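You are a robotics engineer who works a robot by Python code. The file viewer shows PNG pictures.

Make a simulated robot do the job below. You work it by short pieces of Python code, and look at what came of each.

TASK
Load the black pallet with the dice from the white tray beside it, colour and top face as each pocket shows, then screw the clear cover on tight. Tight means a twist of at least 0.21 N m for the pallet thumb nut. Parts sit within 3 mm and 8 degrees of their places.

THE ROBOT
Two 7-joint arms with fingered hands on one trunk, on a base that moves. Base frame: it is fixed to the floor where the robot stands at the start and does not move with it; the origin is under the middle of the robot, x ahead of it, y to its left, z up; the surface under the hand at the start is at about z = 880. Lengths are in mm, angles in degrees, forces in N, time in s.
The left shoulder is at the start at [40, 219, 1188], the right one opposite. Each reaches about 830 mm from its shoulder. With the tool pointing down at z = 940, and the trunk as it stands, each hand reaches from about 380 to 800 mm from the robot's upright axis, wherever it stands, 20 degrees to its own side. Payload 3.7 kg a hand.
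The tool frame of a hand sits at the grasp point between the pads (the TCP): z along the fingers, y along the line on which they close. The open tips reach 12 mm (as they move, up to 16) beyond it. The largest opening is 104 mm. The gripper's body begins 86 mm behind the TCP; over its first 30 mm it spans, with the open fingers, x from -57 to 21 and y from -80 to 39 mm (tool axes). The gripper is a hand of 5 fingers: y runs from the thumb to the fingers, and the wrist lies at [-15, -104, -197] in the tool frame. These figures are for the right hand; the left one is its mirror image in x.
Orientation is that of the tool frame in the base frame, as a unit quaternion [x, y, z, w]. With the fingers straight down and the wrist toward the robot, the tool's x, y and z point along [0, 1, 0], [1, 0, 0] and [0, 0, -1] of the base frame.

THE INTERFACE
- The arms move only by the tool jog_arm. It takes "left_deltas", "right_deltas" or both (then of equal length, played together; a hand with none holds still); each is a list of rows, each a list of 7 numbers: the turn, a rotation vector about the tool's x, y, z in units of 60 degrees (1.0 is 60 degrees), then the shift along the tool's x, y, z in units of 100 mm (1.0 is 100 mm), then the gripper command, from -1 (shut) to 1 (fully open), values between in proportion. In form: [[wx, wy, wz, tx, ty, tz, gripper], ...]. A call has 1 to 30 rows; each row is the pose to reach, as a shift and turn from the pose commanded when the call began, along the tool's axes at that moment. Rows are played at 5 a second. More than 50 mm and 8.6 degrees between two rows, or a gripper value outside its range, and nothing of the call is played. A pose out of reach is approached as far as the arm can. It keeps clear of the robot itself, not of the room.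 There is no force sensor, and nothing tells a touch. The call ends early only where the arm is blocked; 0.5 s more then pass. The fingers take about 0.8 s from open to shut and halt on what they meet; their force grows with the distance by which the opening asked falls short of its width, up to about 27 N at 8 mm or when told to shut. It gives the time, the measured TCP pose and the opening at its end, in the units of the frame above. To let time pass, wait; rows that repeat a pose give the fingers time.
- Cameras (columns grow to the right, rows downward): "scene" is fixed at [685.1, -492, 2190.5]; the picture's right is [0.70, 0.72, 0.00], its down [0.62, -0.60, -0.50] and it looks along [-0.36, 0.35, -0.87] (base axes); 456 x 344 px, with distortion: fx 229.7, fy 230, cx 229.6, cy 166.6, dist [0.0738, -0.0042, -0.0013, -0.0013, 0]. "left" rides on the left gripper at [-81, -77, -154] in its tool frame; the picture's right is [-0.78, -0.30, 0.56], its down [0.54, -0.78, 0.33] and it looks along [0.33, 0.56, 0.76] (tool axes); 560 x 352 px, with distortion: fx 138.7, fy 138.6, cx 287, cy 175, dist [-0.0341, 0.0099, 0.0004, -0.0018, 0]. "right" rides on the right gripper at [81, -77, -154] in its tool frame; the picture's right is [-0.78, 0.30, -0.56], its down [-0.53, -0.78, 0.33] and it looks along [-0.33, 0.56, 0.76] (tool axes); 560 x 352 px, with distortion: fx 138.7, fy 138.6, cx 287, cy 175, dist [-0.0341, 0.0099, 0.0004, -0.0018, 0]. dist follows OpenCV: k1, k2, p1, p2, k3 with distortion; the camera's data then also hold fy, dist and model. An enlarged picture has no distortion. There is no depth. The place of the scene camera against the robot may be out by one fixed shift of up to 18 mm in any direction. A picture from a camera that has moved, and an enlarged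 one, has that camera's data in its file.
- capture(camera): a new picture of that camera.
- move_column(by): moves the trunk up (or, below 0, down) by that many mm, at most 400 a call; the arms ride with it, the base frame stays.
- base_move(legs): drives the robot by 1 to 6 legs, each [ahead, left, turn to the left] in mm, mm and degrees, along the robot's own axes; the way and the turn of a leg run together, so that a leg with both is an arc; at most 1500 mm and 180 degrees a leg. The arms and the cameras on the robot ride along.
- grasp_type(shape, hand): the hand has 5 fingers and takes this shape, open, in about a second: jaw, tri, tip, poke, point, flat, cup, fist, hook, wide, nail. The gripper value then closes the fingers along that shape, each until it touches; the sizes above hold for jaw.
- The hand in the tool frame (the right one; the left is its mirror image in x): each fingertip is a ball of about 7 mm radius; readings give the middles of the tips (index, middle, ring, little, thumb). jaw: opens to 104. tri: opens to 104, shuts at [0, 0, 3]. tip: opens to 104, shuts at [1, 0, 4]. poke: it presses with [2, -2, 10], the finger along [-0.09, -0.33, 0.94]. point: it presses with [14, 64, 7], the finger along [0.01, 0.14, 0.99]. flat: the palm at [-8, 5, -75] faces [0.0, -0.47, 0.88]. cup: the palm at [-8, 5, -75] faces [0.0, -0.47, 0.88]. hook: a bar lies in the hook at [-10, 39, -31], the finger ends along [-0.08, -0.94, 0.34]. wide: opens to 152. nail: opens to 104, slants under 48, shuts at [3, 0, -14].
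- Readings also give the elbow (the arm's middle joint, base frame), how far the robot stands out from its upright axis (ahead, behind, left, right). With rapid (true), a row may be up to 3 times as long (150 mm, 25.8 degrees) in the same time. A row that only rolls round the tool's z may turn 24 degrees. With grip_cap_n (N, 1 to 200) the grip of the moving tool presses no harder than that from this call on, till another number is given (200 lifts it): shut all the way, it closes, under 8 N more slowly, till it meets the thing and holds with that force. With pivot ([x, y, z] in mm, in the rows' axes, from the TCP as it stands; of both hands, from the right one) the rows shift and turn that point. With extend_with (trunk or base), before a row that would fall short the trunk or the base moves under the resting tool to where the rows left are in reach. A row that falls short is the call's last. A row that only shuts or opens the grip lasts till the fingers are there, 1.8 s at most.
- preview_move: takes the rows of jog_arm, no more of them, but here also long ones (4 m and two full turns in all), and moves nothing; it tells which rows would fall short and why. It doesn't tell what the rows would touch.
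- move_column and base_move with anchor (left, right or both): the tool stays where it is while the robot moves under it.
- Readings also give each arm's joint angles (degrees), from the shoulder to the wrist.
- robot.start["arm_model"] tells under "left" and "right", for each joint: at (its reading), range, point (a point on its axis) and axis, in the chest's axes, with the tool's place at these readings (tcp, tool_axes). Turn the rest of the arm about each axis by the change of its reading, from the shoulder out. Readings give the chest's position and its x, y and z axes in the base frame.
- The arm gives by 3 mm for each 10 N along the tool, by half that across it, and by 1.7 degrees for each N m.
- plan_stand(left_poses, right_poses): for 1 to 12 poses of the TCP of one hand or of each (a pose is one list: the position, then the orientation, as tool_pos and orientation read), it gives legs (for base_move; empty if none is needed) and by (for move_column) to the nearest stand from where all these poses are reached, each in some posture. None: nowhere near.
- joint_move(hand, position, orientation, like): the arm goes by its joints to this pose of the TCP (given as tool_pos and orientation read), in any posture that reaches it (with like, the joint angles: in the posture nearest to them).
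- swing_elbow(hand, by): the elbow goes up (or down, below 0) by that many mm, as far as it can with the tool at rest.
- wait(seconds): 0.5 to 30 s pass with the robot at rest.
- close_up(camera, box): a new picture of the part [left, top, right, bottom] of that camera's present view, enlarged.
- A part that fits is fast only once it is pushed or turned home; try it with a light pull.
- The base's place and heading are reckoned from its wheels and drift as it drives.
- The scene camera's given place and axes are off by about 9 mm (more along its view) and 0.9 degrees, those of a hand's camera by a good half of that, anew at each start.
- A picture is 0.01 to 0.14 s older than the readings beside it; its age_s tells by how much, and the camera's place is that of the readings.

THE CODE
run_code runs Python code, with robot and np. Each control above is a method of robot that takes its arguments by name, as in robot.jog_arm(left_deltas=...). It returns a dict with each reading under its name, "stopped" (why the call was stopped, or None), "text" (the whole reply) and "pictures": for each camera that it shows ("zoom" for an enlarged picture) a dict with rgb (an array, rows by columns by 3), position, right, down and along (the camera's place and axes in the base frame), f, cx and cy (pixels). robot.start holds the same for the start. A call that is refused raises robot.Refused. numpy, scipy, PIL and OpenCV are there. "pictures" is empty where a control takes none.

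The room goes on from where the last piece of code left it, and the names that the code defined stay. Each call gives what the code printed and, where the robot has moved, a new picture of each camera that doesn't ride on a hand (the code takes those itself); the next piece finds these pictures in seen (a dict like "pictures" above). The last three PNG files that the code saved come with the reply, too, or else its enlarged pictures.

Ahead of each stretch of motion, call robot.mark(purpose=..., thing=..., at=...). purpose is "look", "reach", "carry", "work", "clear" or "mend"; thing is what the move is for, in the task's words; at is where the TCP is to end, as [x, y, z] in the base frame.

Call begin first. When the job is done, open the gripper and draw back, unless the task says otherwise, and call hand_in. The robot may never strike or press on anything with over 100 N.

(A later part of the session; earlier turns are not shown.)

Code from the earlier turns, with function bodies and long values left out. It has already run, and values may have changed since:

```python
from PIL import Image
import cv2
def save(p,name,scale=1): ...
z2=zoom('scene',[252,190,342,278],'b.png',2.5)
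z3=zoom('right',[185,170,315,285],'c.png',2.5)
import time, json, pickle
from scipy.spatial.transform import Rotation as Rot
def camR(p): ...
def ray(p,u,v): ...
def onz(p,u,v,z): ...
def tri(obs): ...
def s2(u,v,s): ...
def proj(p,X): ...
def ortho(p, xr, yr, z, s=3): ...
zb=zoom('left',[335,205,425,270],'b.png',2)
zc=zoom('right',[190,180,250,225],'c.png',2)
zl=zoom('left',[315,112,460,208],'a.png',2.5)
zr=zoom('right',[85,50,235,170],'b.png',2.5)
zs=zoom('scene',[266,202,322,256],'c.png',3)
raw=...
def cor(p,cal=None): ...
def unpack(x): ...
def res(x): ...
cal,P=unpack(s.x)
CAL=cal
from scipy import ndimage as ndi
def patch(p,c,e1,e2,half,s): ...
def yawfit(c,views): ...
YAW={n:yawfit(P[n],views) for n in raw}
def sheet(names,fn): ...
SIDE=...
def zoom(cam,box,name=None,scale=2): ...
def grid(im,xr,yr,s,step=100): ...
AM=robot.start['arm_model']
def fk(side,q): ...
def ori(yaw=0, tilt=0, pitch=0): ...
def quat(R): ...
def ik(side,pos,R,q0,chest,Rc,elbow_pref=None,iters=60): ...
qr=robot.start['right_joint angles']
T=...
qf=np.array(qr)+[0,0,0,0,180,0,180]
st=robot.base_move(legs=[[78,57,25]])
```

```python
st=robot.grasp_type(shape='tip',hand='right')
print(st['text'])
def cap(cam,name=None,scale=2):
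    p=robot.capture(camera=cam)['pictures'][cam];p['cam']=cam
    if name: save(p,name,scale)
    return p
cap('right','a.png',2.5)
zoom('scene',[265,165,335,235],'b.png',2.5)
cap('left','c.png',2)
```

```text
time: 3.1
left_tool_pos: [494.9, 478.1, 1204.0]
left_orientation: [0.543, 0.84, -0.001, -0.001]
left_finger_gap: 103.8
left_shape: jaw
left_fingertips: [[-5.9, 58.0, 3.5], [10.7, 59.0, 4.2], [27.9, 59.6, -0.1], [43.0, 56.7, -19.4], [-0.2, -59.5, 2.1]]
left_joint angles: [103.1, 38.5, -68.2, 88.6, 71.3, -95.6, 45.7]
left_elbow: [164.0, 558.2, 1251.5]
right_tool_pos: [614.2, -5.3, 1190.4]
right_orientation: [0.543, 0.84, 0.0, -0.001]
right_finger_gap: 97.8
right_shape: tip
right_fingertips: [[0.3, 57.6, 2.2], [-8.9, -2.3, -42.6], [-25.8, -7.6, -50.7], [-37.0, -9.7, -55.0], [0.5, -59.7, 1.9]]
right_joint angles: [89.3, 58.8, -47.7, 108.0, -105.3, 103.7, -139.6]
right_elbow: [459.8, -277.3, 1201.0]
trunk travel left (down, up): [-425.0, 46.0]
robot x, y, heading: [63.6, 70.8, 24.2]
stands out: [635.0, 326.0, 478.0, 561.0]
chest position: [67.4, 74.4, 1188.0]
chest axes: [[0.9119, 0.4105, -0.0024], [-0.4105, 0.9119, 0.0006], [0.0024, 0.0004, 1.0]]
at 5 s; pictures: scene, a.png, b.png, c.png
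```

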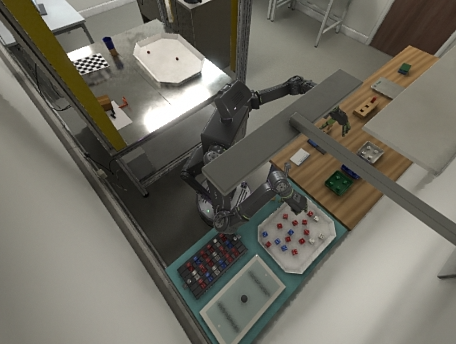

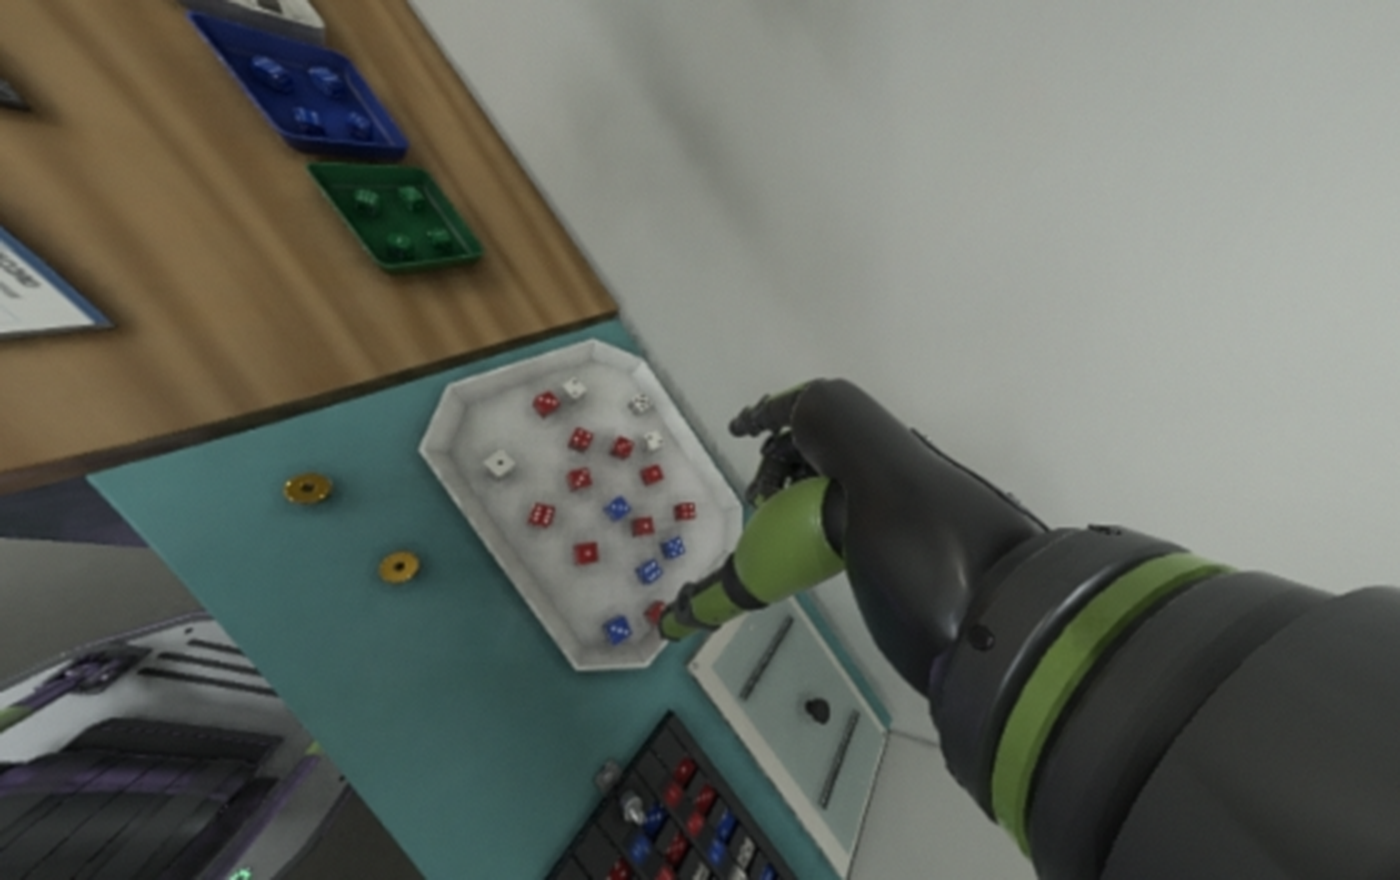

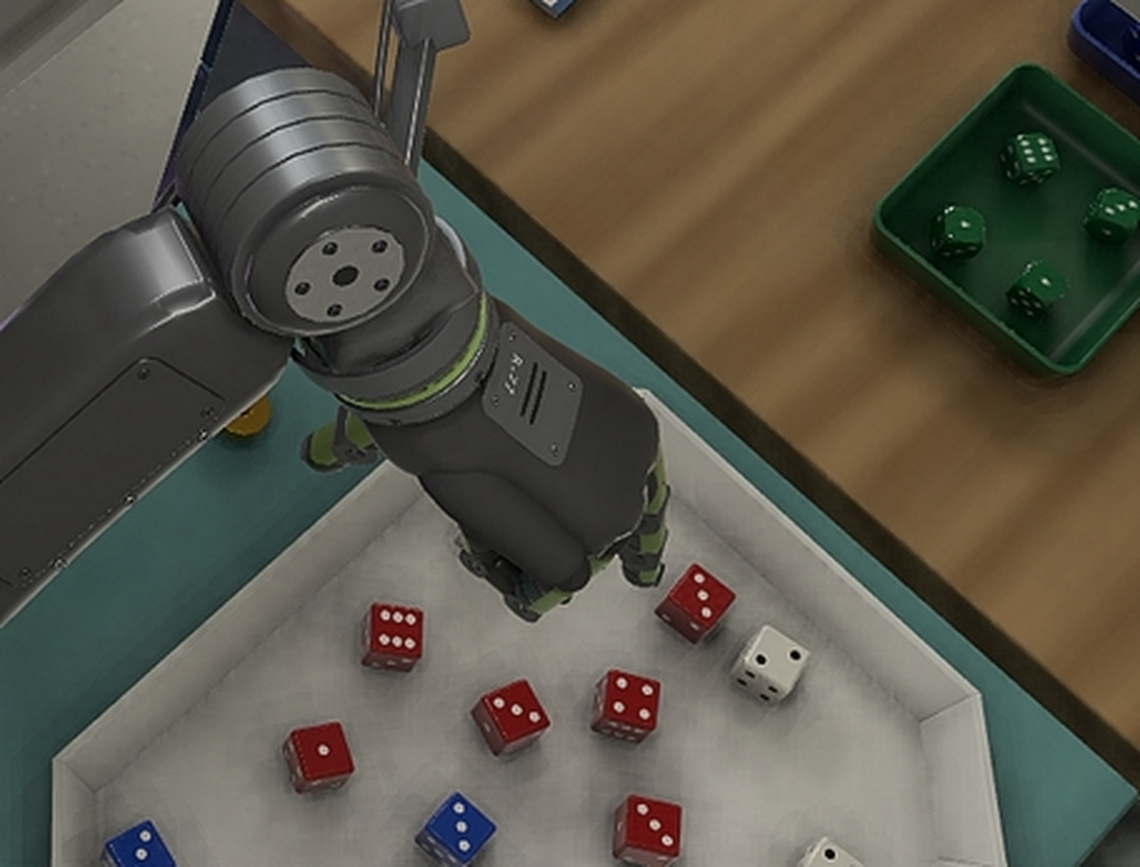

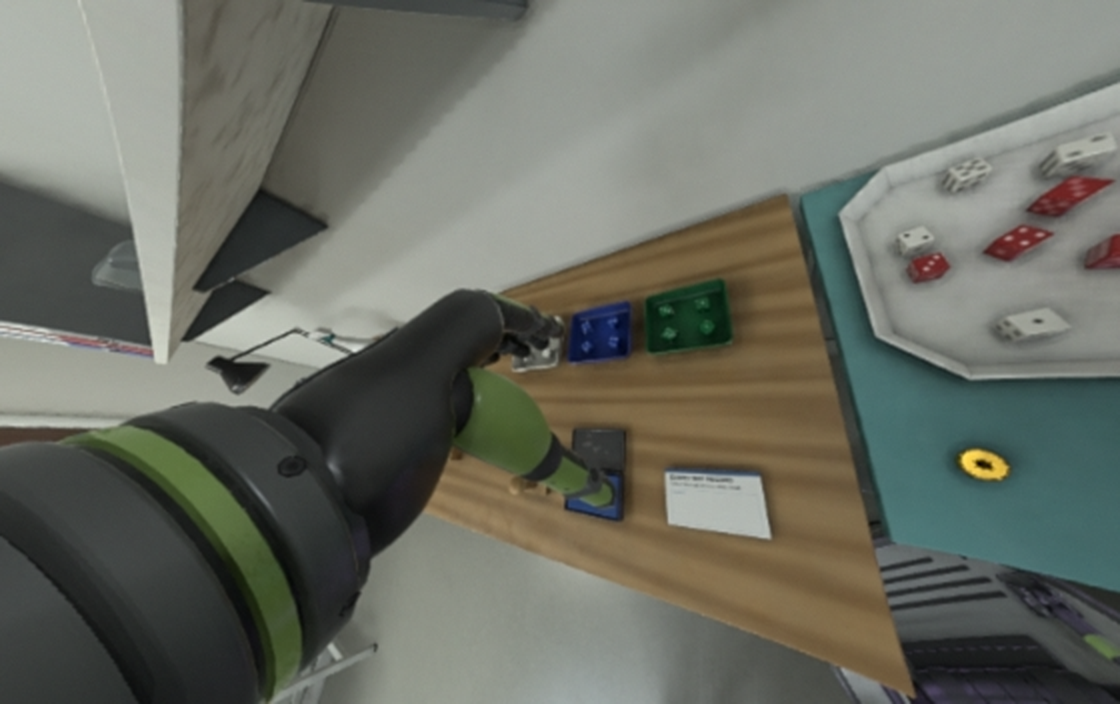

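```python
def look(cam,X,margin=6,name=None,scale=2,base=None):
    b=base or cap(cam); b=cor(b)
    uv=proj(b,X); W,H=(456,344) if cam=='scene' else (560,352)
    lo=np.maximum(uv.min(0)-margin,0);hi=np.minimum(uv.max(0)+margin,[W,H])
    c=(lo+hi)/2;h=np.maximum((hi-lo)/2,[W/12.4,H/12.4]); c=np.clip(c,h,np.array([W,H])-h)
    box=[int(max(0,c[0]-h[0])),int(max(0,c[1]-h[1])),int(min(W,c[0]+h[0]+1)),int(min(H,c[1]+h[1]+1))]
    return zoom(cam,box,name,scale)
def Rz(a): return Rot.from_euler('z',a,degrees=True).as_matrix()
DICE={n:dict(c=P[n]*[1,1,0]+[0,0,P['W1'][2]-12],R=Rz(YAW[n]),col=n[0],top=int(n[1]),side=SIDE[n]) for n in raw}
def overlay(p,pts,name,scale=2.5,lines=()):
    im=np.array(Image.fromarray(p['rgb']).resize((int(p['rgb'].shape[1]*scale),int(p['rgb'].shape[0]*scale)),Image.LANCZOS))
    f=lambda X:(proj(p,X)+.5)*scale-.5
    if len(pts):
        for u,v in f(pts):
            if abs(u)<5000 and abs(v)<5000: cv2.drawMarker(im,(int(round(u)),int(round(v))),(0,255,0),0,7)
    for l in lines:
        cv2.polylines(im,[np.round(f(l)*16).astype(np.int32)],False,(255,255,0),1,cv2.LINE_AA,4)
    Image.fromarray(im).save(name)
tops=np.array([P[n] for n in raw])
v1=look('right',tops,8)
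overlay(cor(v1),tops,'a.png')
v1l=zoom('left',[440,55,560,185]); overlay(cor(v1l),tops,'b.png',2)
sp=zoom('scene',[174,228,252,302]); 
Image.fromarray(ortho(cor(sp),(390,600),(-610,-200),888,3)).save('c.png')
```

```text
at 9 s; pictures: a.png, b.png, c.png
```

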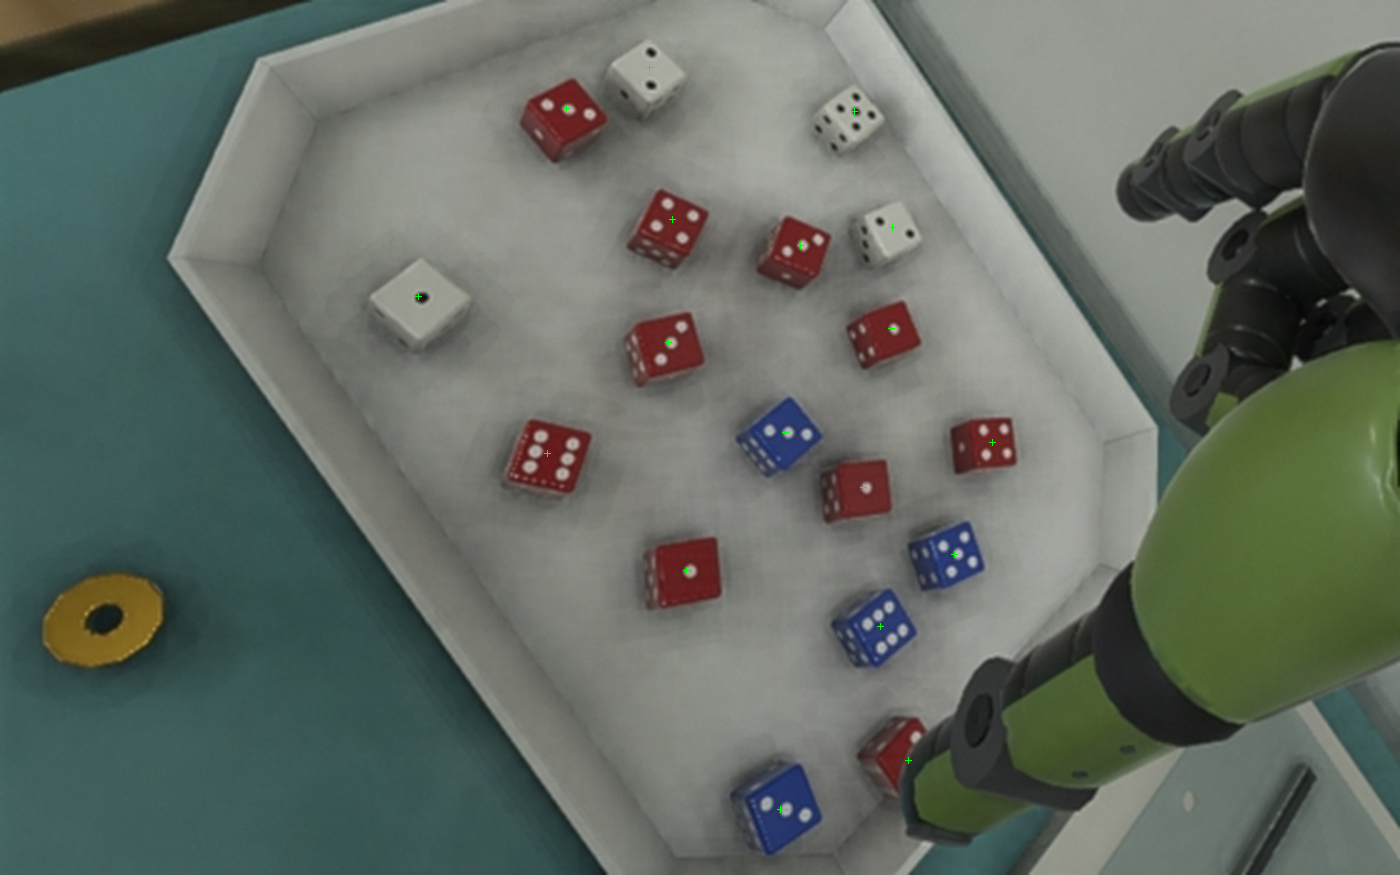

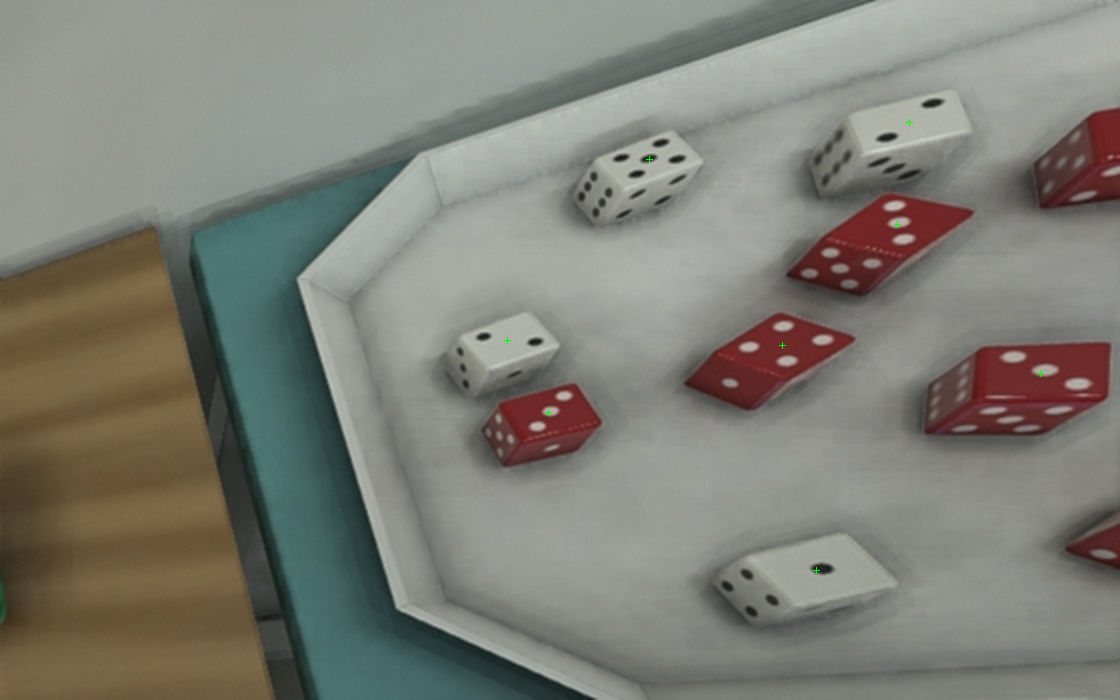

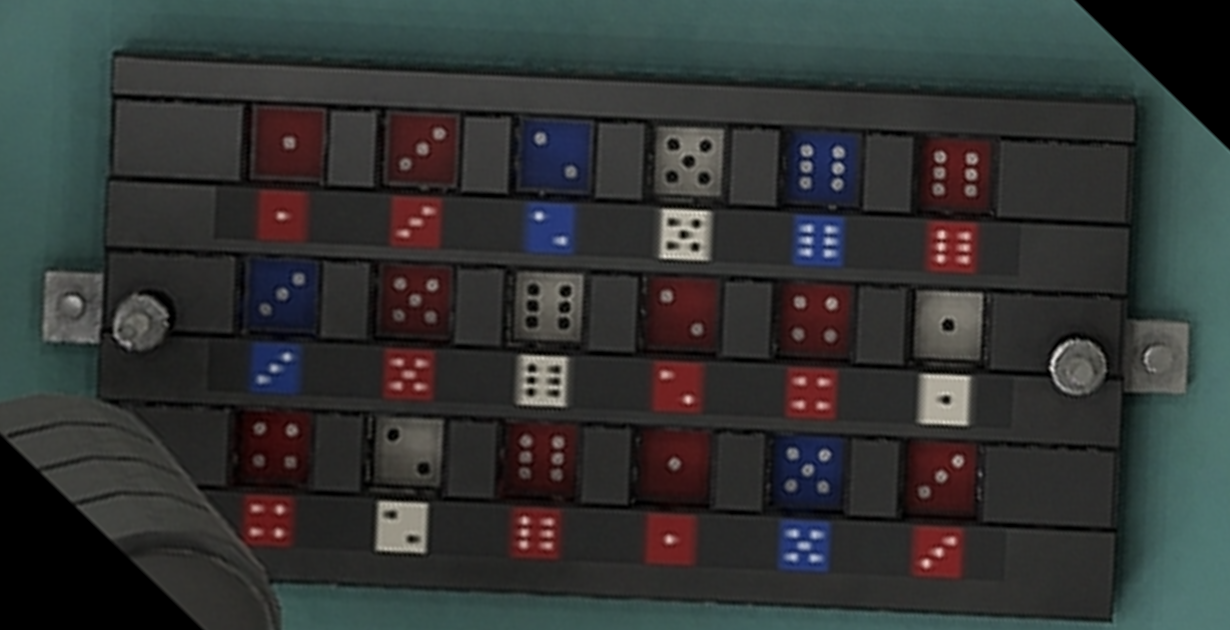

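```python
lib=r'''
from scipy.sparse import lil_matrix
CAMS=('scene','left','right')
def nrm(p,X):
    c=(np.atleast_2d(X)-p['position'])@camR(p); return c[:,:2]/c[:,2:]
def findpip(p,c,e1,e2,col,r=2.2,search=2.0,mincon=22):
    """p: corrected zoom picture; returns refined 3D point on the face plane or None"""
    s=6;half=r+search+1.2
    H,W=p['rgb'].shape[:2]
    cs=proj(p,[c+half*(a*e1+b*e2) for a in(-1,1) for b in(-1,1)])
    if cs.min()<1 or cs[:,0].max()>W-2 or cs[:,1].max()>H-2: return None
    im=patch(p,c,e1,e2,half,s).astype(float)
    g={'R':(im[...,1]+im[...,2])/2,'B':(im[...,0]+im[...,1])/2,'W':255-im.mean(2)}[col]
    g=ndi.gaussian_filter(g,1.0)
    n=g.shape[0];ax=np.linspace(-half,half,n);a,b=np.meshgrid(ax,ax)
    k=ndi.gaussian_filter(g,r*s*0.55)-ndi.gaussian_filter(g,r*s*1.1)
    k[a*a+b*b>search**2]=-1e9
    i,j=np.unravel_index(np.argmax(k),k.shape);x,y=ax[j],ax[i]
    for it in range(3):
        rr=np.hypot(a-x,b-y);inn=np.median(g[rr<r*.6]);ring=g[(rr>r+.55)&(rr<r+1.1)]
        bg=np.median(ring)
        if inn-bg<mincon: return None
        w=np.clip((g-bg)/(inn-bg)*2.5-.75,0,1)*(rr<r+.9)
        x,y=(w*a).sum()/w.sum(),(w*b).sum()/w.sum()
    area=w.sum()*(ax[1]-ax[0])**2
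    if not .6<area/(np.pi*r*r)<1.45 or np.hypot(x,y)>search+.3: return None
    C=np.cov(np.stack([a.ravel(),b.ravel()]),aweights=w.ravel());ev=np.linalg.eigvalsh(C)
    if ev[1]/ev[0]>1.7: return None
    if np.percentile(ring,90)-bg>.6*(inn-bg): return None
    return c+x*e1+y*e2
PAT={1:[[(0,0)]],2:[[(1,1),(-1,-1)],[(1,-1),(-1,1)]],3:[[(1,-1),(0,0),(-1,1)],[(1,1),(0,0),(-1,-1)]],
4:[[(1,1),(1,-1),(-1,1),(-1,-1)]],5:[[(1,1),(1,-1),(-1,1),(-1,-1),(0,0)]],
6:[[(i,j) for i in(-1,0,1) for j in(-1,1)],[(j,i) for i in(-1,0,1) for j in(-1,1)]]}
def faces(d):
    v=(d['side'][0],d['side'][1],d['top'])
    for k in range(3):
        yield k,1,v[k]
        yield k,-1,7-v[k]
def die_pips(p,d,search=2.0,mincos=.3,c=None,R=None):
    c=d['c'] if c is None else c;R=d['R'] if R is None else R
    out=[];I=np.eye(3)
    for k,s,val in faces(d):
        n=R[:,k]*s;fc=c+n*G['A']/2;v=p['position']-fc;dist=np.linalg.norm(v);cs=n@v/dist
        if cs<mincos: continue
        a,b=(k+1)%3,(k+2)%3;best=[]
        for pat in PAT[val]:
            got=[]
            for i,j in pat:
                X=findpip(p,fc+G['d']*(i*R[:,a]+j*R[:,b]),R[:,a],R[:,b],d['col'],G['r'],search)
                if X is not None: got.append((I[k]*s,i*I[a]+j*I[b],nrm(p,X)[0],(0.22/p['f'])*(1 if cs>.55 else 2)))
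            if len(got)>len(best): best=got
        out+=best
    return out
MARK={'A':['R4','W2','R6','R1','B5','R3'],'B':['B3','R5','W6','R2','R4','W1'],'C':['R1','R3','B2','W5','B6','R6']}
def pocket(k,g=None):
    g=g or G;i='ABC'.index(k[0])-1;j=2.5-int(k[1])
    return np.array([g['px'],g['py'],g['zp']])+Rz(g['th'])@[i*g['dr'],j*g['dc'],0]
def pal_pips(p,search=2.0,skip=()):
    out=[];R=Rz(G['th'])
    for rw in 'ABC':
        for j in range(6):
            k=f'{rw}{j}'
            if k in skip: continue
            m=MARK[rw][j]
            for a,b in PAT[int(m[1])][0]:
                X=findpip(p,pocket(k)+G['dp']*(a*R[:,0]+b*R[:,1]),R[:,0],R[:,1],m[0],G['rp'],search,15)
                if X is not None: out.append((k,(a,b),nrm(p,X)[0],0.25/p['f']))
    return out
def station(p,epoch=1):
    key=(p['cam'],)+tuple(np.round(p['position'],1))+tuple(np.round(p['along'],4))
    if key not in STA:
        U,_,Vt=np.linalg.svd(camR(p))
        STA[key]=dict(cam=p['cam'],t=np.array(p['position'],float),R=U@Vt,x=np.zeros(6),epoch=epoch,n=len(STA))
    return STA[key]
def sta_pose(s,cal=None,x=None,dr=None):
    c=(cal or CAL)[s['cam']];x=s['x'] if x is None else x
    R=s['R'];t=s['t']
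    if s['cam']!='scene':
        Rn=Rot.from_rotvec(np.radians(x[:3])).as_matrix();tcp=t+R@TCPC[s['cam']]
        t=tcp+Rn@(t-tcp)+x[3:];R=Rn@R
        if s['epoch']==0:
            dr=DRIFT if dr is None else dr;Rd=Rz(dr[2]);t=Rd@t+[dr[0],dr[1],0];R=Rd@R
    return R@Rot.from_rotvec(np.radians(c[:3])).as_matrix(),t+R@c[3:]
def cor(p,epoch=1):
    s=station(p,epoch);R,t=sta_pose(s);q=dict(p);q['position']=t;q['right'],q['down'],q['along']=R.T;q['sta']=s;return q
'''
exec(lib)
G=dict(A=24.,d=5.8,r=2.2,zf=P['W1'][2]-24,px=496.41,py=-404.56,th=-2.7,dr=50.76,dc=44.56,zp=883.6,dp=5.2,rp=2.0)
STA={};DRIFT=np.zeros(3);TCPC={}
for c,p,s_ in (('right',zr,robot.start),('left',zl,robot.start)):
    TCPC[c]=camR(p).T@(np.array(s_[c+'_tool_pos'])-p['position'])
    Rt=Rot.from_quat(s_[c+'_orientation']).as_matrix();print(c,Rt.T@(p['position']-np.array(s_[c+'_tool_pos'])),Rt.T@camR(p))
for p in (zr,zl,z3,zc,zb): station(p,0)
for p in (zs,z2,zl,zr,v1,v1l):
    q=cor(p);print(p['cam'],{n:len(die_pips(q,d)) for n,d in DICE.items()})
for p in (sp,z3,zc): print(len(pal_pips(cor(p))))
```

```text
right [  81.28  -77.62 -155.71] [[-0.78 -0.53 -0.33]
 [ 0.3  -0.78  0.56]
 [-0.56  0.33  0.76]]
left [ -82.6   -76.25 -154.18] [[-0.77  0.54  0.34]
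 [-0.3  -0.78  0.56]
 [ 0.56  0.33  0.76]]
scene {'W1': 4, 'R3a': 5, 'W2a': 6, 'R6': 6, 'R3b': 4, 'R4a': 6, 'R1a': 1, 'B3a': 8, 'R3c': 3, 'W5': 6, 'W2b': 3, 'R1b': 3, 'R1c': 1, 'B3b': 3, 'B6': 6, 'R2': 2, 'B5': 5, 'R4b': 4}
scene {'W1': 4, 'R3a': 4, 'W2a': 5, 'R6': 6, 'R3b': 3, 'R4a': 4, 'R1a': 1, 'B3a': 5, 'R3c': 3, 'W5': 6, 'W2b': 3, 'R1b': 2, 'R1c': 1, 'B3b': 3, 'B6': 6, 'R2': 2, 'B5': 5, 'R4b': 4}
left {'W1': 1, 'R3a': 4, 'W2a': 3, 'R6': 6, 'R3b': 4, 'R4a': 6, 'R1a': 4, 'B3a': 9, 'R3c': 4, 'W5': 9, 'W2b': 5, 'R1b': 5, 'R1c': 6, 'B3b': 9, 'B6': 15, 'R2': 6, 'B5': 9, 'R4b': 5}
right {'W1': 6, 'R3a': 6, 'W2a': 7, 'R6': 11, 'R3b': 4, 'R4a': 9, 'R1a': 5, 'B3a': 12, 'R3c': 4, 'W5': 10, 'W2b': 6, 'R1b': 3, 'R1c': 5, 'B3b': 3, 'B6': 10, 'R2': 3, 'B5': 6, 'R4b': 9}
right {'W1': 1, 'R3a': 4, 'W2a': 3, 'R6': 6, 'R3b': 3, 'R4a': 4, 'R1a': 1, 'B3a': 3, 'R3c': 3, 'W5': 9, 'W2b': 5, 'R1b': 1, 'R1c': 1, 'B3b': 3, 'B6': 0, 'R2': 1, 'B5': 5, 'R4b': 4}
left {'W1': 5, 'R3a': 9, 'W2a': 6, 'R6': 0, 'R3b': 14, 'R4a': 5, 'R1a': 0, 'B3a': 0, 'R3c': 8, 'W5': 15, 'W2b': 11, 'R1b': 5, 'R1c': 0, 'B3b': 0, 'B6': 0, 'R2': 0, 'B5': 0, 'R4b': 0}
65
49
12
at 9 s; pictures: none, as the robot has not moved
```

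```python
lib2=r'''
def add_obs(p,names=None,pal=True,skip=(),search=1.6):
    q=cor(p);s=q['sta'];n=0
    for nme in (names if names is not None else [k for k,d in DICE.items() if d.get('where','tray') in('tray','pocket')]):
        d=DICE[nme];key=d.setdefault('inst',nme)
        if key not in INST: INST[key]=dict(x=np.array([d['c'][0],d['c'][1],np.degrees(np.arctan2(d['R'][1,0],d['R'][0,0]))]),where=d.get('where','tray'))
        for f,g,xy,sg in die_pips(q,d,search):
            OB.append(dict(s=s,inst=key,f=f,g=g,xy=xy,sg=sg));n+=1
    if pal:
        for k,ab,xy,sg in pal_pips(q,search,set(skip)|set(FILLED)):
            OB.append(dict(s=s,inst=None,f=np.array(['ABC'.index(k[0])-1,2.5-int(k[1]),0.]),g=np.array([ab[0],ab[1],0.]),xy=xy,sg=sg));n+=1
    return n
GK=['A','d','zf','px','py','th','dr','dc','zp','dp']
def ba(verbose=True):
    global DRIFT
    sts=[s for s in STA.values() if any(o['s'] is s for o in OB)];si={id(s):i for i,s in enumerate(sts)}
    ins=list(INST);ii={k:i for i,k in enumerate(ins)}
    x0=np.r_[np.concatenate([CAL[c] for c in CAMS]),DRIFT,[G[k] for k in GK],np.concatenate([s['x'] for s in sts]),np.concatenate([INST[k]['x'] for k in ins])]
    o1=31;o2=o1+6*len(sts)
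    S=np.array([si[id(o['s'])] for o in OB]);I=np.array([ii[o['inst']] if o['inst'] else -1 for o in OB])
    F=np.array([o['f'] for o in OB]);Gg=np.array([o['g'] for o in OB]);XY=np.array([o['xy'] for o in OB]);SG=np.array([o['sg'] for o in OB])
    inpk=np.array([INST[k]['where']=='pocket' for k in ins]);isd=I>=0
    xi0=x0[o2:].copy()
    def res(x):
        cal={c:x[6*i:6*i+6] for i,c in enumerate(CAMS)};g=dict(zip(GK,x[21:31]))
        ps=[sta_pose(s,cal,x[o1+6*i:o1+6*i+6],x[18:21]) for i,s in enumerate(sts)]
        Rs=np.array([p[0] for p in ps])[S];ts=np.array([p[1] for p in ps])[S]
        xi=x[o2:].reshape(-1,3)
        L=np.where(isd[:,None],F*g['A']/2+Gg*g['d'],F*[g['dr'],g['dc'],0]+Gg*g['dp'])
        th=np.radians(np.where(isd,xi[I,2],g['th']));c,s_=np.cos(th),np.sin(th)
        X=np.stack([c*L[:,0]-s_*L[:,1]+np.where(isd,xi[I,0],g['px']),s_*L[:,0]+c*L[:,1]+np.where(isd,xi[I,1],g['py']),
                    L[:,2]+np.where(isd,np.where(inpk[I],g['zp']+DZP,g['zf'])+g['A']/2,g['zp'])],1)
        cc=np.einsum('ni,nij->nj',X-ts,Rs)
        e=(cc[:,:2]/cc[:,2:]-XY)/SG[:,None]
        m=np.linalg.norm(e,axis=1);e=e*(np.sqrt(np.log1p((m/2)**2))*2/np.maximum(m,1e-9))[:,None]
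        pri=[cal['scene']/[.5,.5,.5,10,10,12],cal['left']/[.3,.3,.3,3,3,3],cal['right']/[.3,.3,.3,3,3,3],x[18:21]/[4,4,.4],
             (x[o1:o2].reshape(-1,6)/[.1,.1,.1,.4,.4,.4]).ravel(),(x[o2:]-xi0)/50]
        return np.concatenate([e.ravel()]+pri+[f(cal,g) for f in EXTRA])
    x=x0.copy()
    for it in range(8):
        r=res(x);J=np.zeros((len(r),len(x)))
        for k in range(len(x)):
            d=np.zeros(len(x));d[k]=1e-4;J[:,k]=(res(x+d)-r)/1e-4
        H=J.T@J;dx=-np.linalg.solve(H+1e-9*np.eye(len(x)),J.T@r)
        a=1
        while a>.01 and (res(x+a*dx)**2).sum()>(r**2).sum(): a/=2
        x=x+a*dx
        if np.abs(a*dx).max()<.01: break
    sd=np.sqrt(np.diag(np.linalg.inv(H)));r=res(x)
    for i,c in enumerate(CAMS): CAL[c]=x[6*i:6*i+6].copy()
    DRIFT=x[18:21].copy();G.update(zip(GK,x[21:31]))
    for i,s in enumerate(sts): s['x']=x[o1+6*i:o1+6*i+6].copy()
    for i,k in enumerate(ins): INST[k]['x']=x[o2+3*i:o2+3*i+3].copy();INST[k]['sd']=sd[o2+3*i:o2+3*i+3]
    for n,d in DICE.items():
        if d.get('inst') in INST and d.get('where','tray') in('tray','pocket'):
            v=INST[d['inst']];d['c']=np.array([v['x'][0],v['x'][1],(G['zp']+DZP if v['where']=='pocket' else G['zf'])+G['A']/2]);d['R']=Rz(v['x'][2])
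    if verbose:
        print('n',len(OB),'rms',round(np.sqrt(np.mean(r[:2*len(OB)]**2)),2),'right',CAL['right'],'sd',sd[12:18],'drift',DRIFT)
        print({k:(round(float(G[k]),2),round(float(sd[21+i]),2)) for i,k in enumerate(GK)})
    return r
'''
exec(lib2)
OB=[];INST={};FILLED={};EXTRA=[];DZP=0.
PICS=[zs,z2,zl,zr,v1,v1l,sp,z3,zc]
PICS.append(zoom('scene',[285,228,330,275]))
PICS.append(look('right',[[552,-296,884],[451,-291,884],[546,-429,884]],4))
for rep in range(2):
    OB=[]
    for p in PICS: add_obs(p,search=2 if rep==0 else 1.3)
    t=time.time();r=ba();print(time.time()-t)
for n,d in DICE.items(): print(n,d['c'],INST[n]['x'][2].round(1),INST[n]['sd'])
for s in STA.values(): print(s['cam'],s['epoch'],s['t'],s['x'])
print(CAL)
```

```text
n 673 rms 0.31 right [-0.19  0.39  0.25  3.36 -2.53 -2.42] sd [0.12 0.1  0.15 2.17 2.17 2.12] drift [ 0.15 -1.68  0.24]
{'A': (24.21, 0.18), 'd': (5.83, 0.04), 'zf': (880.09, 4.15), 'px': (497.92, 2.76), 'py': (-403.33, 4.62), 'th': (-2.61, 0.18), 'dr': (50.44, 0.37), 'dc': (44.33, 0.32), 'zp': (884.84, 4.13), 'dp': (5.3, 0.04)}
0.6889002323150635
n 702 rms 0.32 right [-0.16  0.35  0.26  3.56 -2.41 -2.29] sd [0.12 0.09 0.15 2.17 2.17 2.12] drift [ 0.11 -1.41  0.23]
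{'A': (24.21, 0.18), 'd': (5.83, 0.04), 'zf': (880.06, 4.15), 'px': (497.99, 2.75), 'py': (-403.02, 4.61), 'th': (-2.6, 0.18), 'dr': (50.44, 0.37), 'dc': (44.34, 0.32), 'zp': (884.67, 4.13), 'dp': (5.3, 0.04)}
0.3447415828704834
W1 [606.35 127.12 892.16] 10.0 [2.28 2.1  0.45]
R3a [695.56 167.16 892.16] 2.3 [2.62 2.15 0.36]
W2a [737.38 167.88 892.16] 8.4 [2.82 2.2  0.35]
R6 [607.09  51.37 892.16] 37.0 [2.31 2.24 0.28]
R3b [668.81  61.02 892.16] 68.1 [2.53 2.27 0.29]
R4a [702.54 103.79 892.16] 29.9 [2.66 2.21 0.28]
R1a [619.55 -17.14 892.16] 57.2 [2.39 2.48 0.63]
B3a [684.58   0.85 892.16] 1.0 [2.63 2.46 0.32]
R3c [744.14  64.02 892.16] 32.8 [2.87 2.34 0.28]
W5 [812.43 104.59 892.16] 4.9 [3.23 2.35 0.27]
W2b [789.71  46.03 892.16] 80.3 [3.12 2.44 0.29]
R1b [755.5    7.18 892.16] 73.2 [2.96 2.51 0.43]
R1c [696.98 -40.23 892.16] 55.9 [2.71 2.63 0.6 ]
B3b [ 593.25 -111.51  892.16] 73.2 [2.41 2.9  0.34]
B6 [665.72 -90.35 892.16] 82.0 [2.62 2.83 0.29]
R2 [ 641.24 -138.42  892.16] 86.6 [2.59 3.06 0.43]
B5 [711.92 -91.6  892.16] 68.8 [2.82 2.88 0.32]
R4b [762.12 -66.47 892.16] 54.3 [3.04 2.81 0.33]
right 0 [ 392.9 -216.7 1345.5] [-0.05  0.01 -0.05  0.02 -0.07 -0.06]
left 0 [ 483.4  108.8 1358.7] [-0.05  0.05  0.03 -0.02  0.05  0.12]
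scene 1 [ 685.1 -492.  2190.5] [0. 0. 0. 0. 0. 0.]
right 1 [ 510.9   36.1 1345.4] [ 0.04  0.05  0.   -0.01  0.06  0.14]
left 1 [ 459.1  370.5 1359.9] [ 0.08 -0.02 -0.02  0.04 -0.04 -0.19]
right 1 [ 510.9   36.1 1345.5] [0. 0. 0. 0. 0. 0.]
{'scene': array([ 0.36,  0.6 , -0.6 , -3.9 , -5.48,  7.18]), 'left': array([-0.08,  0.06,  0.04,  2.52,  1.48,  3.35]), 'right': array([-0.16,  0.35,  0.26,  3.56, -2.41, -2.29])}
at 11 s; pictures: 040_zoom.png, 042_zoom.png
```

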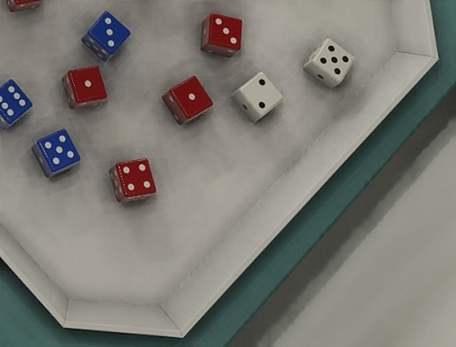

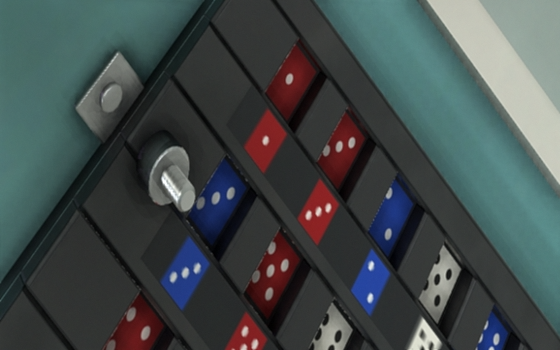

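```python
def station(p,epoch=1):
    for s in STA.values():
        if s['cam']==p['cam'] and np.abs(s['t']-p['position']).max()<.25 and np.abs(s['R']-camR(p)).max()<.001: return s
    U,_,Vt=np.linalg.svd(camR(p))
    s=STA[len(STA)]=dict(cam=p['cam'],t=np.array(p['position'],float),R=U@Vt,x=np.zeros(6),epoch=epoch,n=len(STA))
    return s
Rt=Rot.from_quat(st['right_orientation']).as_matrix();tp=np.array(st['right_tool_pos'])
print(Rt.T@(v1['position']-tp),Rt.T@camR(v1))
r=robot.capture(camera='right');print(r['text'],r.keys())
def circ(c,view,r):
    n=c-view;n/=np.linalg.norm(n);a=np.cross(n,[0,0,1.]);a/=np.linalg.norm(a);b=np.cross(n,a)
    t=np.linspace(0,2*np.pi,49)[:,None];return c+r*(np.cos(t)*a+np.sin(t)*b)
tips=np.array(st['right_fingertips'])@Rt.T+tp
for k,nm in((0,'a.png'),(4,'b.png')):
    q=cor(look('right',[tips[k]],10));overlay(q,[tips[k]],nm,2,[circ(tips[k],q['position'],7)])
```

```text
[  80.42  -77.36 -154.78] [[-0.78 -0.53 -0.34]
 [ 0.3  -0.78  0.55]
 [-0.56  0.33  0.76]]
taken dict_keys(['stopped', 'text', 'taken', 'pictures'])
at 14 s; pictures: a.png, b.png
```

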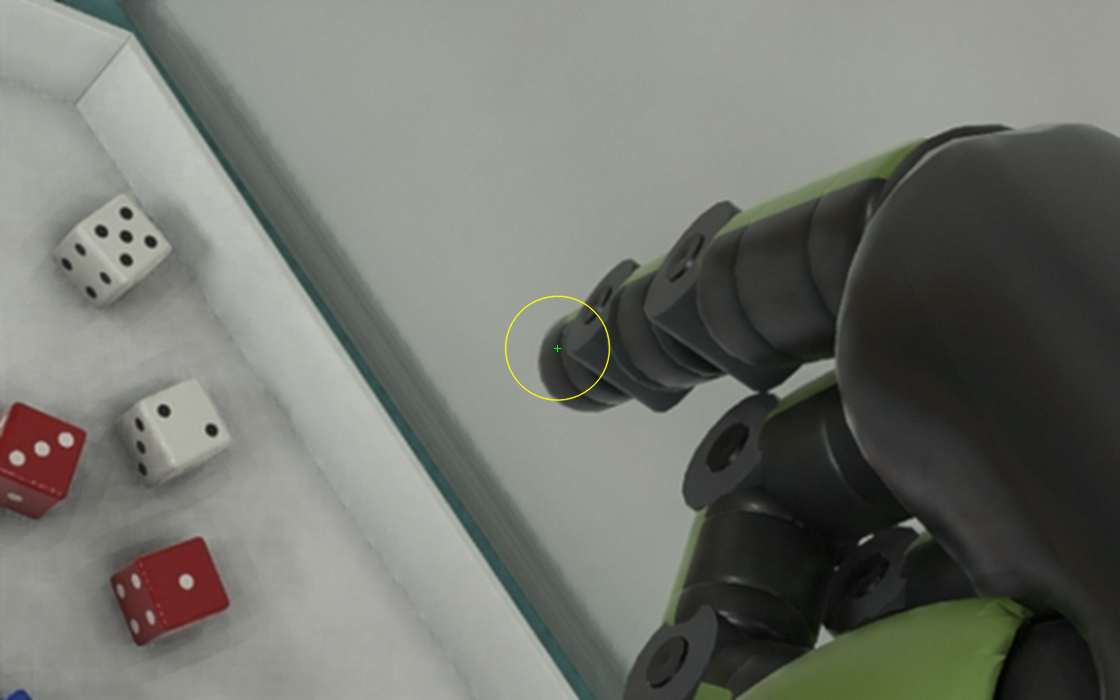

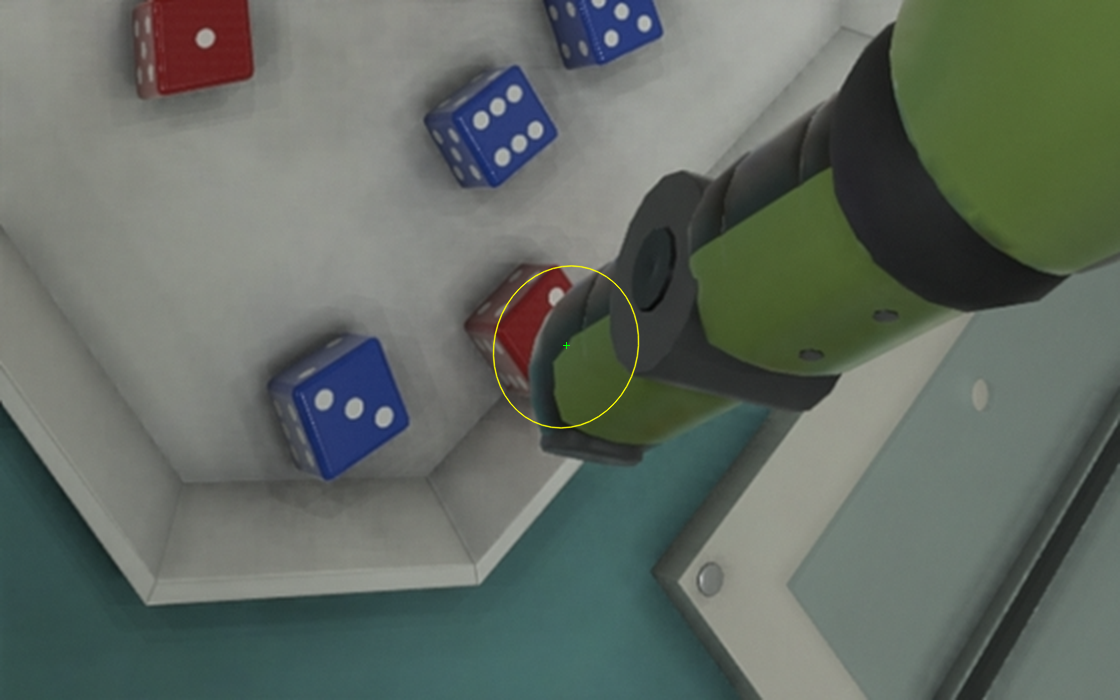

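```python
TCT=np.array([81.,-77.2,-154.4])
Rs_=[Rot.from_quat(robot.start['right_orientation']).as_matrix().T@camR(zr),Rt.T@camR(v1)]
RCT=Rot.from_matrix(Rs_).mean().as_matrix();print(RCT)
TIPOBS=[]
for k,uv in((0,(589,361)),(4,(604,370))):
    q=look('right',[tips[k]],10);u,v=s2(*uv,2)
    TIPOBS.append((np.array(st['right_fingertips'][k]),np.array([(u-q['cx'])/q['f'],(v-q['cy'])/q['f']])))
    print(q['f'],TIPOBS[-1])
def cam_in_tool(c=None):
    c=CAL['right'] if c is None else c
    return RCT@Rot.from_rotvec(np.radians(c[:3])).as_matrix(),TCT+RCT@c[3:]
def tipres(cal,g):
    R,t=cam_in_tool(cal['right']);out=[]
    for X,xy in TIPOBS:
        c=(X-t)@R;out+=list((c[:2]/c[2]-xy)*c[2]/0.8)
    return np.array(out)
EXTRA[:]=[tipres]
OB=[]
for p in PICS: add_obs(p,search=1.3)
ba();print(tipres(CAL,G))
print('rim',tri([(cor(z2),*s2(528,56,2.5)),(cor(v1),*s2(167,258,2.5)),(cor(v1l),*s2(400,609,2))]))
print('rim',tri([(cor(z2),*s2(665,66,2.5)),(cor(v1),*s2(258,58,2.5))]))
print('rim',tri([(cor(z2),*s2(187,361,2.5)),(cor(zr),*s2(856,862,2.5))]),tri([(cor(z2),*s2(186,510,2.5)),(cor(zr),*s2(1086,846,2.5))]))
print('floor corners',[onz(cor(z2),*s2(*uv,2.5),G['zf']) for uv in[(537,102),(645,108),(222,387),(221,503),(884,329),(901,444),(584,778),(461,769)]])
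pz=PICS[-1]
print('stud top',tri([(cor(zc),*s2(604,352,2)),(cor(pz),186,201)]))
pc=pocket('B0')
ims=[patch(cor(zc),pocket(k)+[0,0,z],-Rz(G['th'])[:,1],-Rz(G['th'])[:,0],20,12) for k,z in(('B0',0),('B0',8.5),('C0',0),('C0',8.5))]
Image.fromarray(np.clip(np.vstack([np.hstack(ims[:2]),np.hstack(ims[2:])])*1.8,0,255).astype(np.uint8)).save('a.png')
```

```text
[[-0.78 -0.53 -0.33]
 [ 0.3  -0.78  0.56]
 [-0.56  0.33  0.76]]
829.3 (array([ 0.3, 57.6,  2.2]), array([ 0.06, -0.03]))
811.9 (array([  0.5, -59.7,   1.9]), array([-0.13,  0.54]))
n 702 rms 0.32 right [-0.14  0.33  0.23  0.64 -3.63 -1.62] sd [0.11 0.09 0.14 0.61 0.76 1.4 ] drift [-0.45 -0.71  0.24]
{'A': (24.12, 0.16), 'd': (5.81, 0.04), 'zf': (879.98, 3.52), 'px': (497.65, 1.56), 'py': (-398.85, 3.14), 'th': (-2.56, 0.17), 'dr': (50.26, 0.33), 'dc': (44.18, 0.29), 'zp': (884.57, 3.49), 'dp': (5.29, 0.04)}
[-0.49  0.03 -0.01 -0.2 ]
rim (array([575.5 , 207.49, 871.54]), [np.float64(26.887217000126157), np.float64(24.103516435450263), np.float64(50.45983411776047)])
rim (array([614.53, 238.6 , 897.06]), [np.float64(0.06695249342473149), np.float64(0.06695249342474946)])
rim (array([ 536.04, -104.32,  900.58]), [np.float64(0.1211800010581794), np.float64(0.12118000105818315)]) (array([ 590.67, -164.29,  897.87]), [np.float64(0.05269459432111273), np.float64(0.0526945943210295)])
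floor corners [array([574.03, 172.59, 879.98]), array([621.88, 217.08, 879.98]), array([557.64, -94.7 , 879.98]), array([ 600.39, -142.99,  879.98]), array([800.24, 206.82, 879.98]), array([844.31, 157.93, 879.98]), array([ 826.74, -110.27,  879.98]), array([ 779.14, -153.43,  879.98])]
stud top (array([ 496.13, -245.86,  929.53]), [np.float64(0.20535911941390855), np.float64(0.205359119413938)])
at 16 s; pictures: a.png
```

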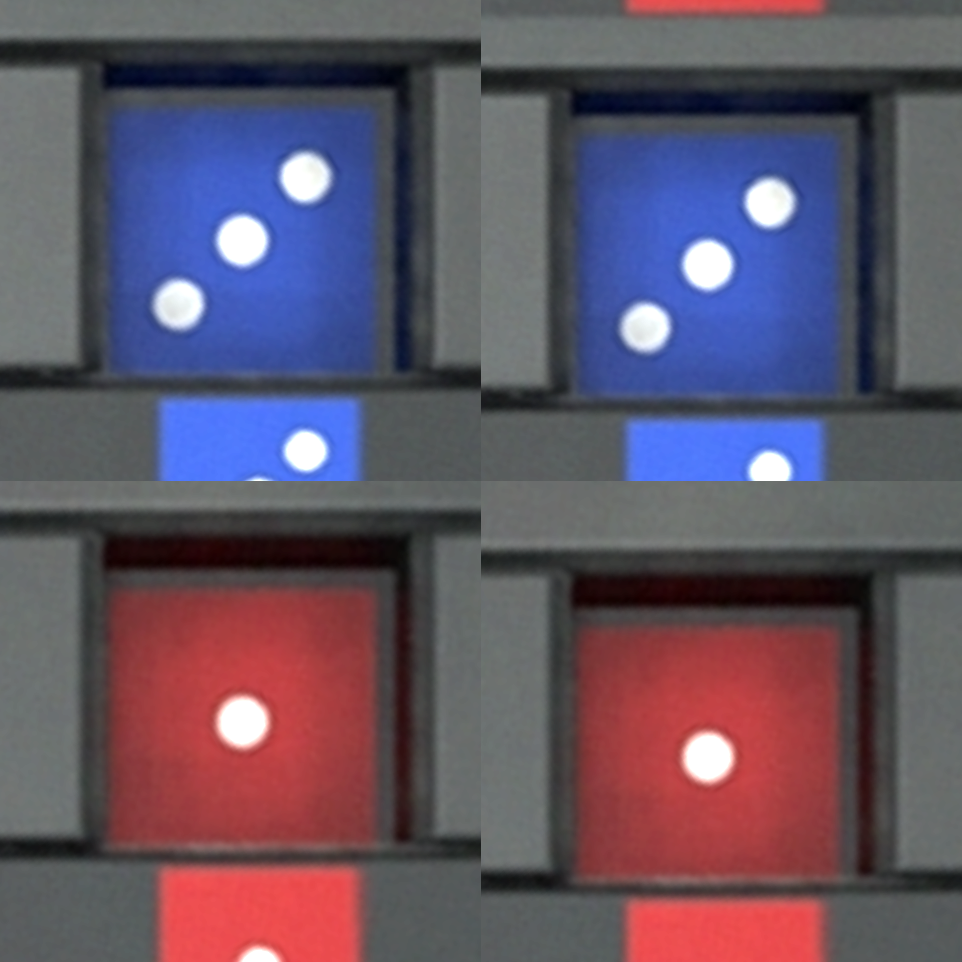

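```python
def chest(s=None):
    s=s or st;return np.array(s['chest position']),np.array(s['chest axes']).T
d=DICE['R1a'];yaw=INST['R1a']['x'][2]-90
pos=np.r_[d['c'][:2],1000];Rg=ori(yaw)
q,e,pts=ik('right',pos,Rg,qf,*chest());print(pos,yaw,q,e,pts[3])
robot.mark(purpose='reach',thing='red die showing 1',at=pos.tolist())
try:
    st=robot.joint_move(hand='right',position=pos.tolist(),orientation=quat(Rg),like=q.tolist())
    print(st['text']);CMD=[pos.copy(),Rg.copy()]
except robot.Refused as ex: print('refused',ex)
```

```text
[ 618.53  -14.25 1000.  ] -32.71858137833099 [ 102.67   55.15 -103.9   115.56   61.76 -100.27  114.98] 6.080349474775027e-13 [ 469.62 -257.44 1227.14]
time: 22.9
left_tool_pos: [494.9, 478.4, 1203.9]
left_orientation: [0.543, 0.84, -0.001, -0.001]
left_finger_gap: 103.8
left_shape: jaw
left_fingertips: [[-5.9, 58.0, 3.5], [10.7, 59.0, 4.2], [27.9, 59.6, -0.1], [43.0, 56.7, -19.4], [-0.2, -59.5, 2.1]]
left_joint angles: [103.3, 38.6, -68.6, 88.7, 71.4, -95.4, 45.8]
left_elbow: [165.3, 559.3, 1257.4]
right_tool_pos: [619.9, -14.3, 1000.7]
right_orientation: [0.878, 0.479, 0.0, -0.002]
right_finger_gap: 97.8
right_shape: tip
right_fingertips: [[0.3, 57.6, 2.2], [-8.5, -2.9, -46.5], [-24.6, -6.8, -56.2], [-36.6, -7.5, -62.6], [-0.1, -60.2, 1.8]]
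right_joint angles: [99.0, 55.9, -99.1, 115.9, 60.4, -102.4, 114.0]
right_elbow: [468.7, -258.9, 1216.2]
trunk travel left (down, up): [-425.0, 46.0]
robot x, y, heading: [63.5, 70.8, 24.2]
stands out: [636.0, 325.0, 478.0, 539.0]
chest position: [66.9, 75.1, 1188.5]
chest axes: [[0.9119, 0.4105, -0.0026], [-0.4105, 0.9119, 0.0004], [0.0025, 0.0007, 1.0]]
at 23 s; pictures: scene
```

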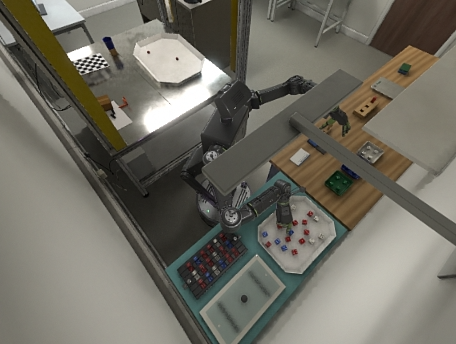

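```python
def traytops(): return np.array([d['c']+[0,0,12] for d in DICE.values() if d.get('where','tray')=='tray'])
b=cap('right','b.png',2)
p=look('right',traytops(),10,base=b)
overlay(cor(p),traytops(),'a.png')
Rt=Rot.from_quat(st['right_orientation']).as_matrix();tp=np.array(st['right_tool_pos'])
print(Rt.T@(p['position']-tp),CMD[1].T@(p['position']-CMD[0]),np.degrees(Rot.from_matrix(RCT.T@Rt.T@camR(p)).as_rotvec()),np.degrees(Rot.from_matrix(RCT.T@CMD[1].T@camR(p)).as_rotvec()))
```

```text
[  80.42  -77.45 -152.98] [  80.89  -75.66 -154.1 ] [ 0.01  0.04 -0.08] [-0.14 -0.14 -0.05]
at 26 s; pictures: b.png, a.png
```

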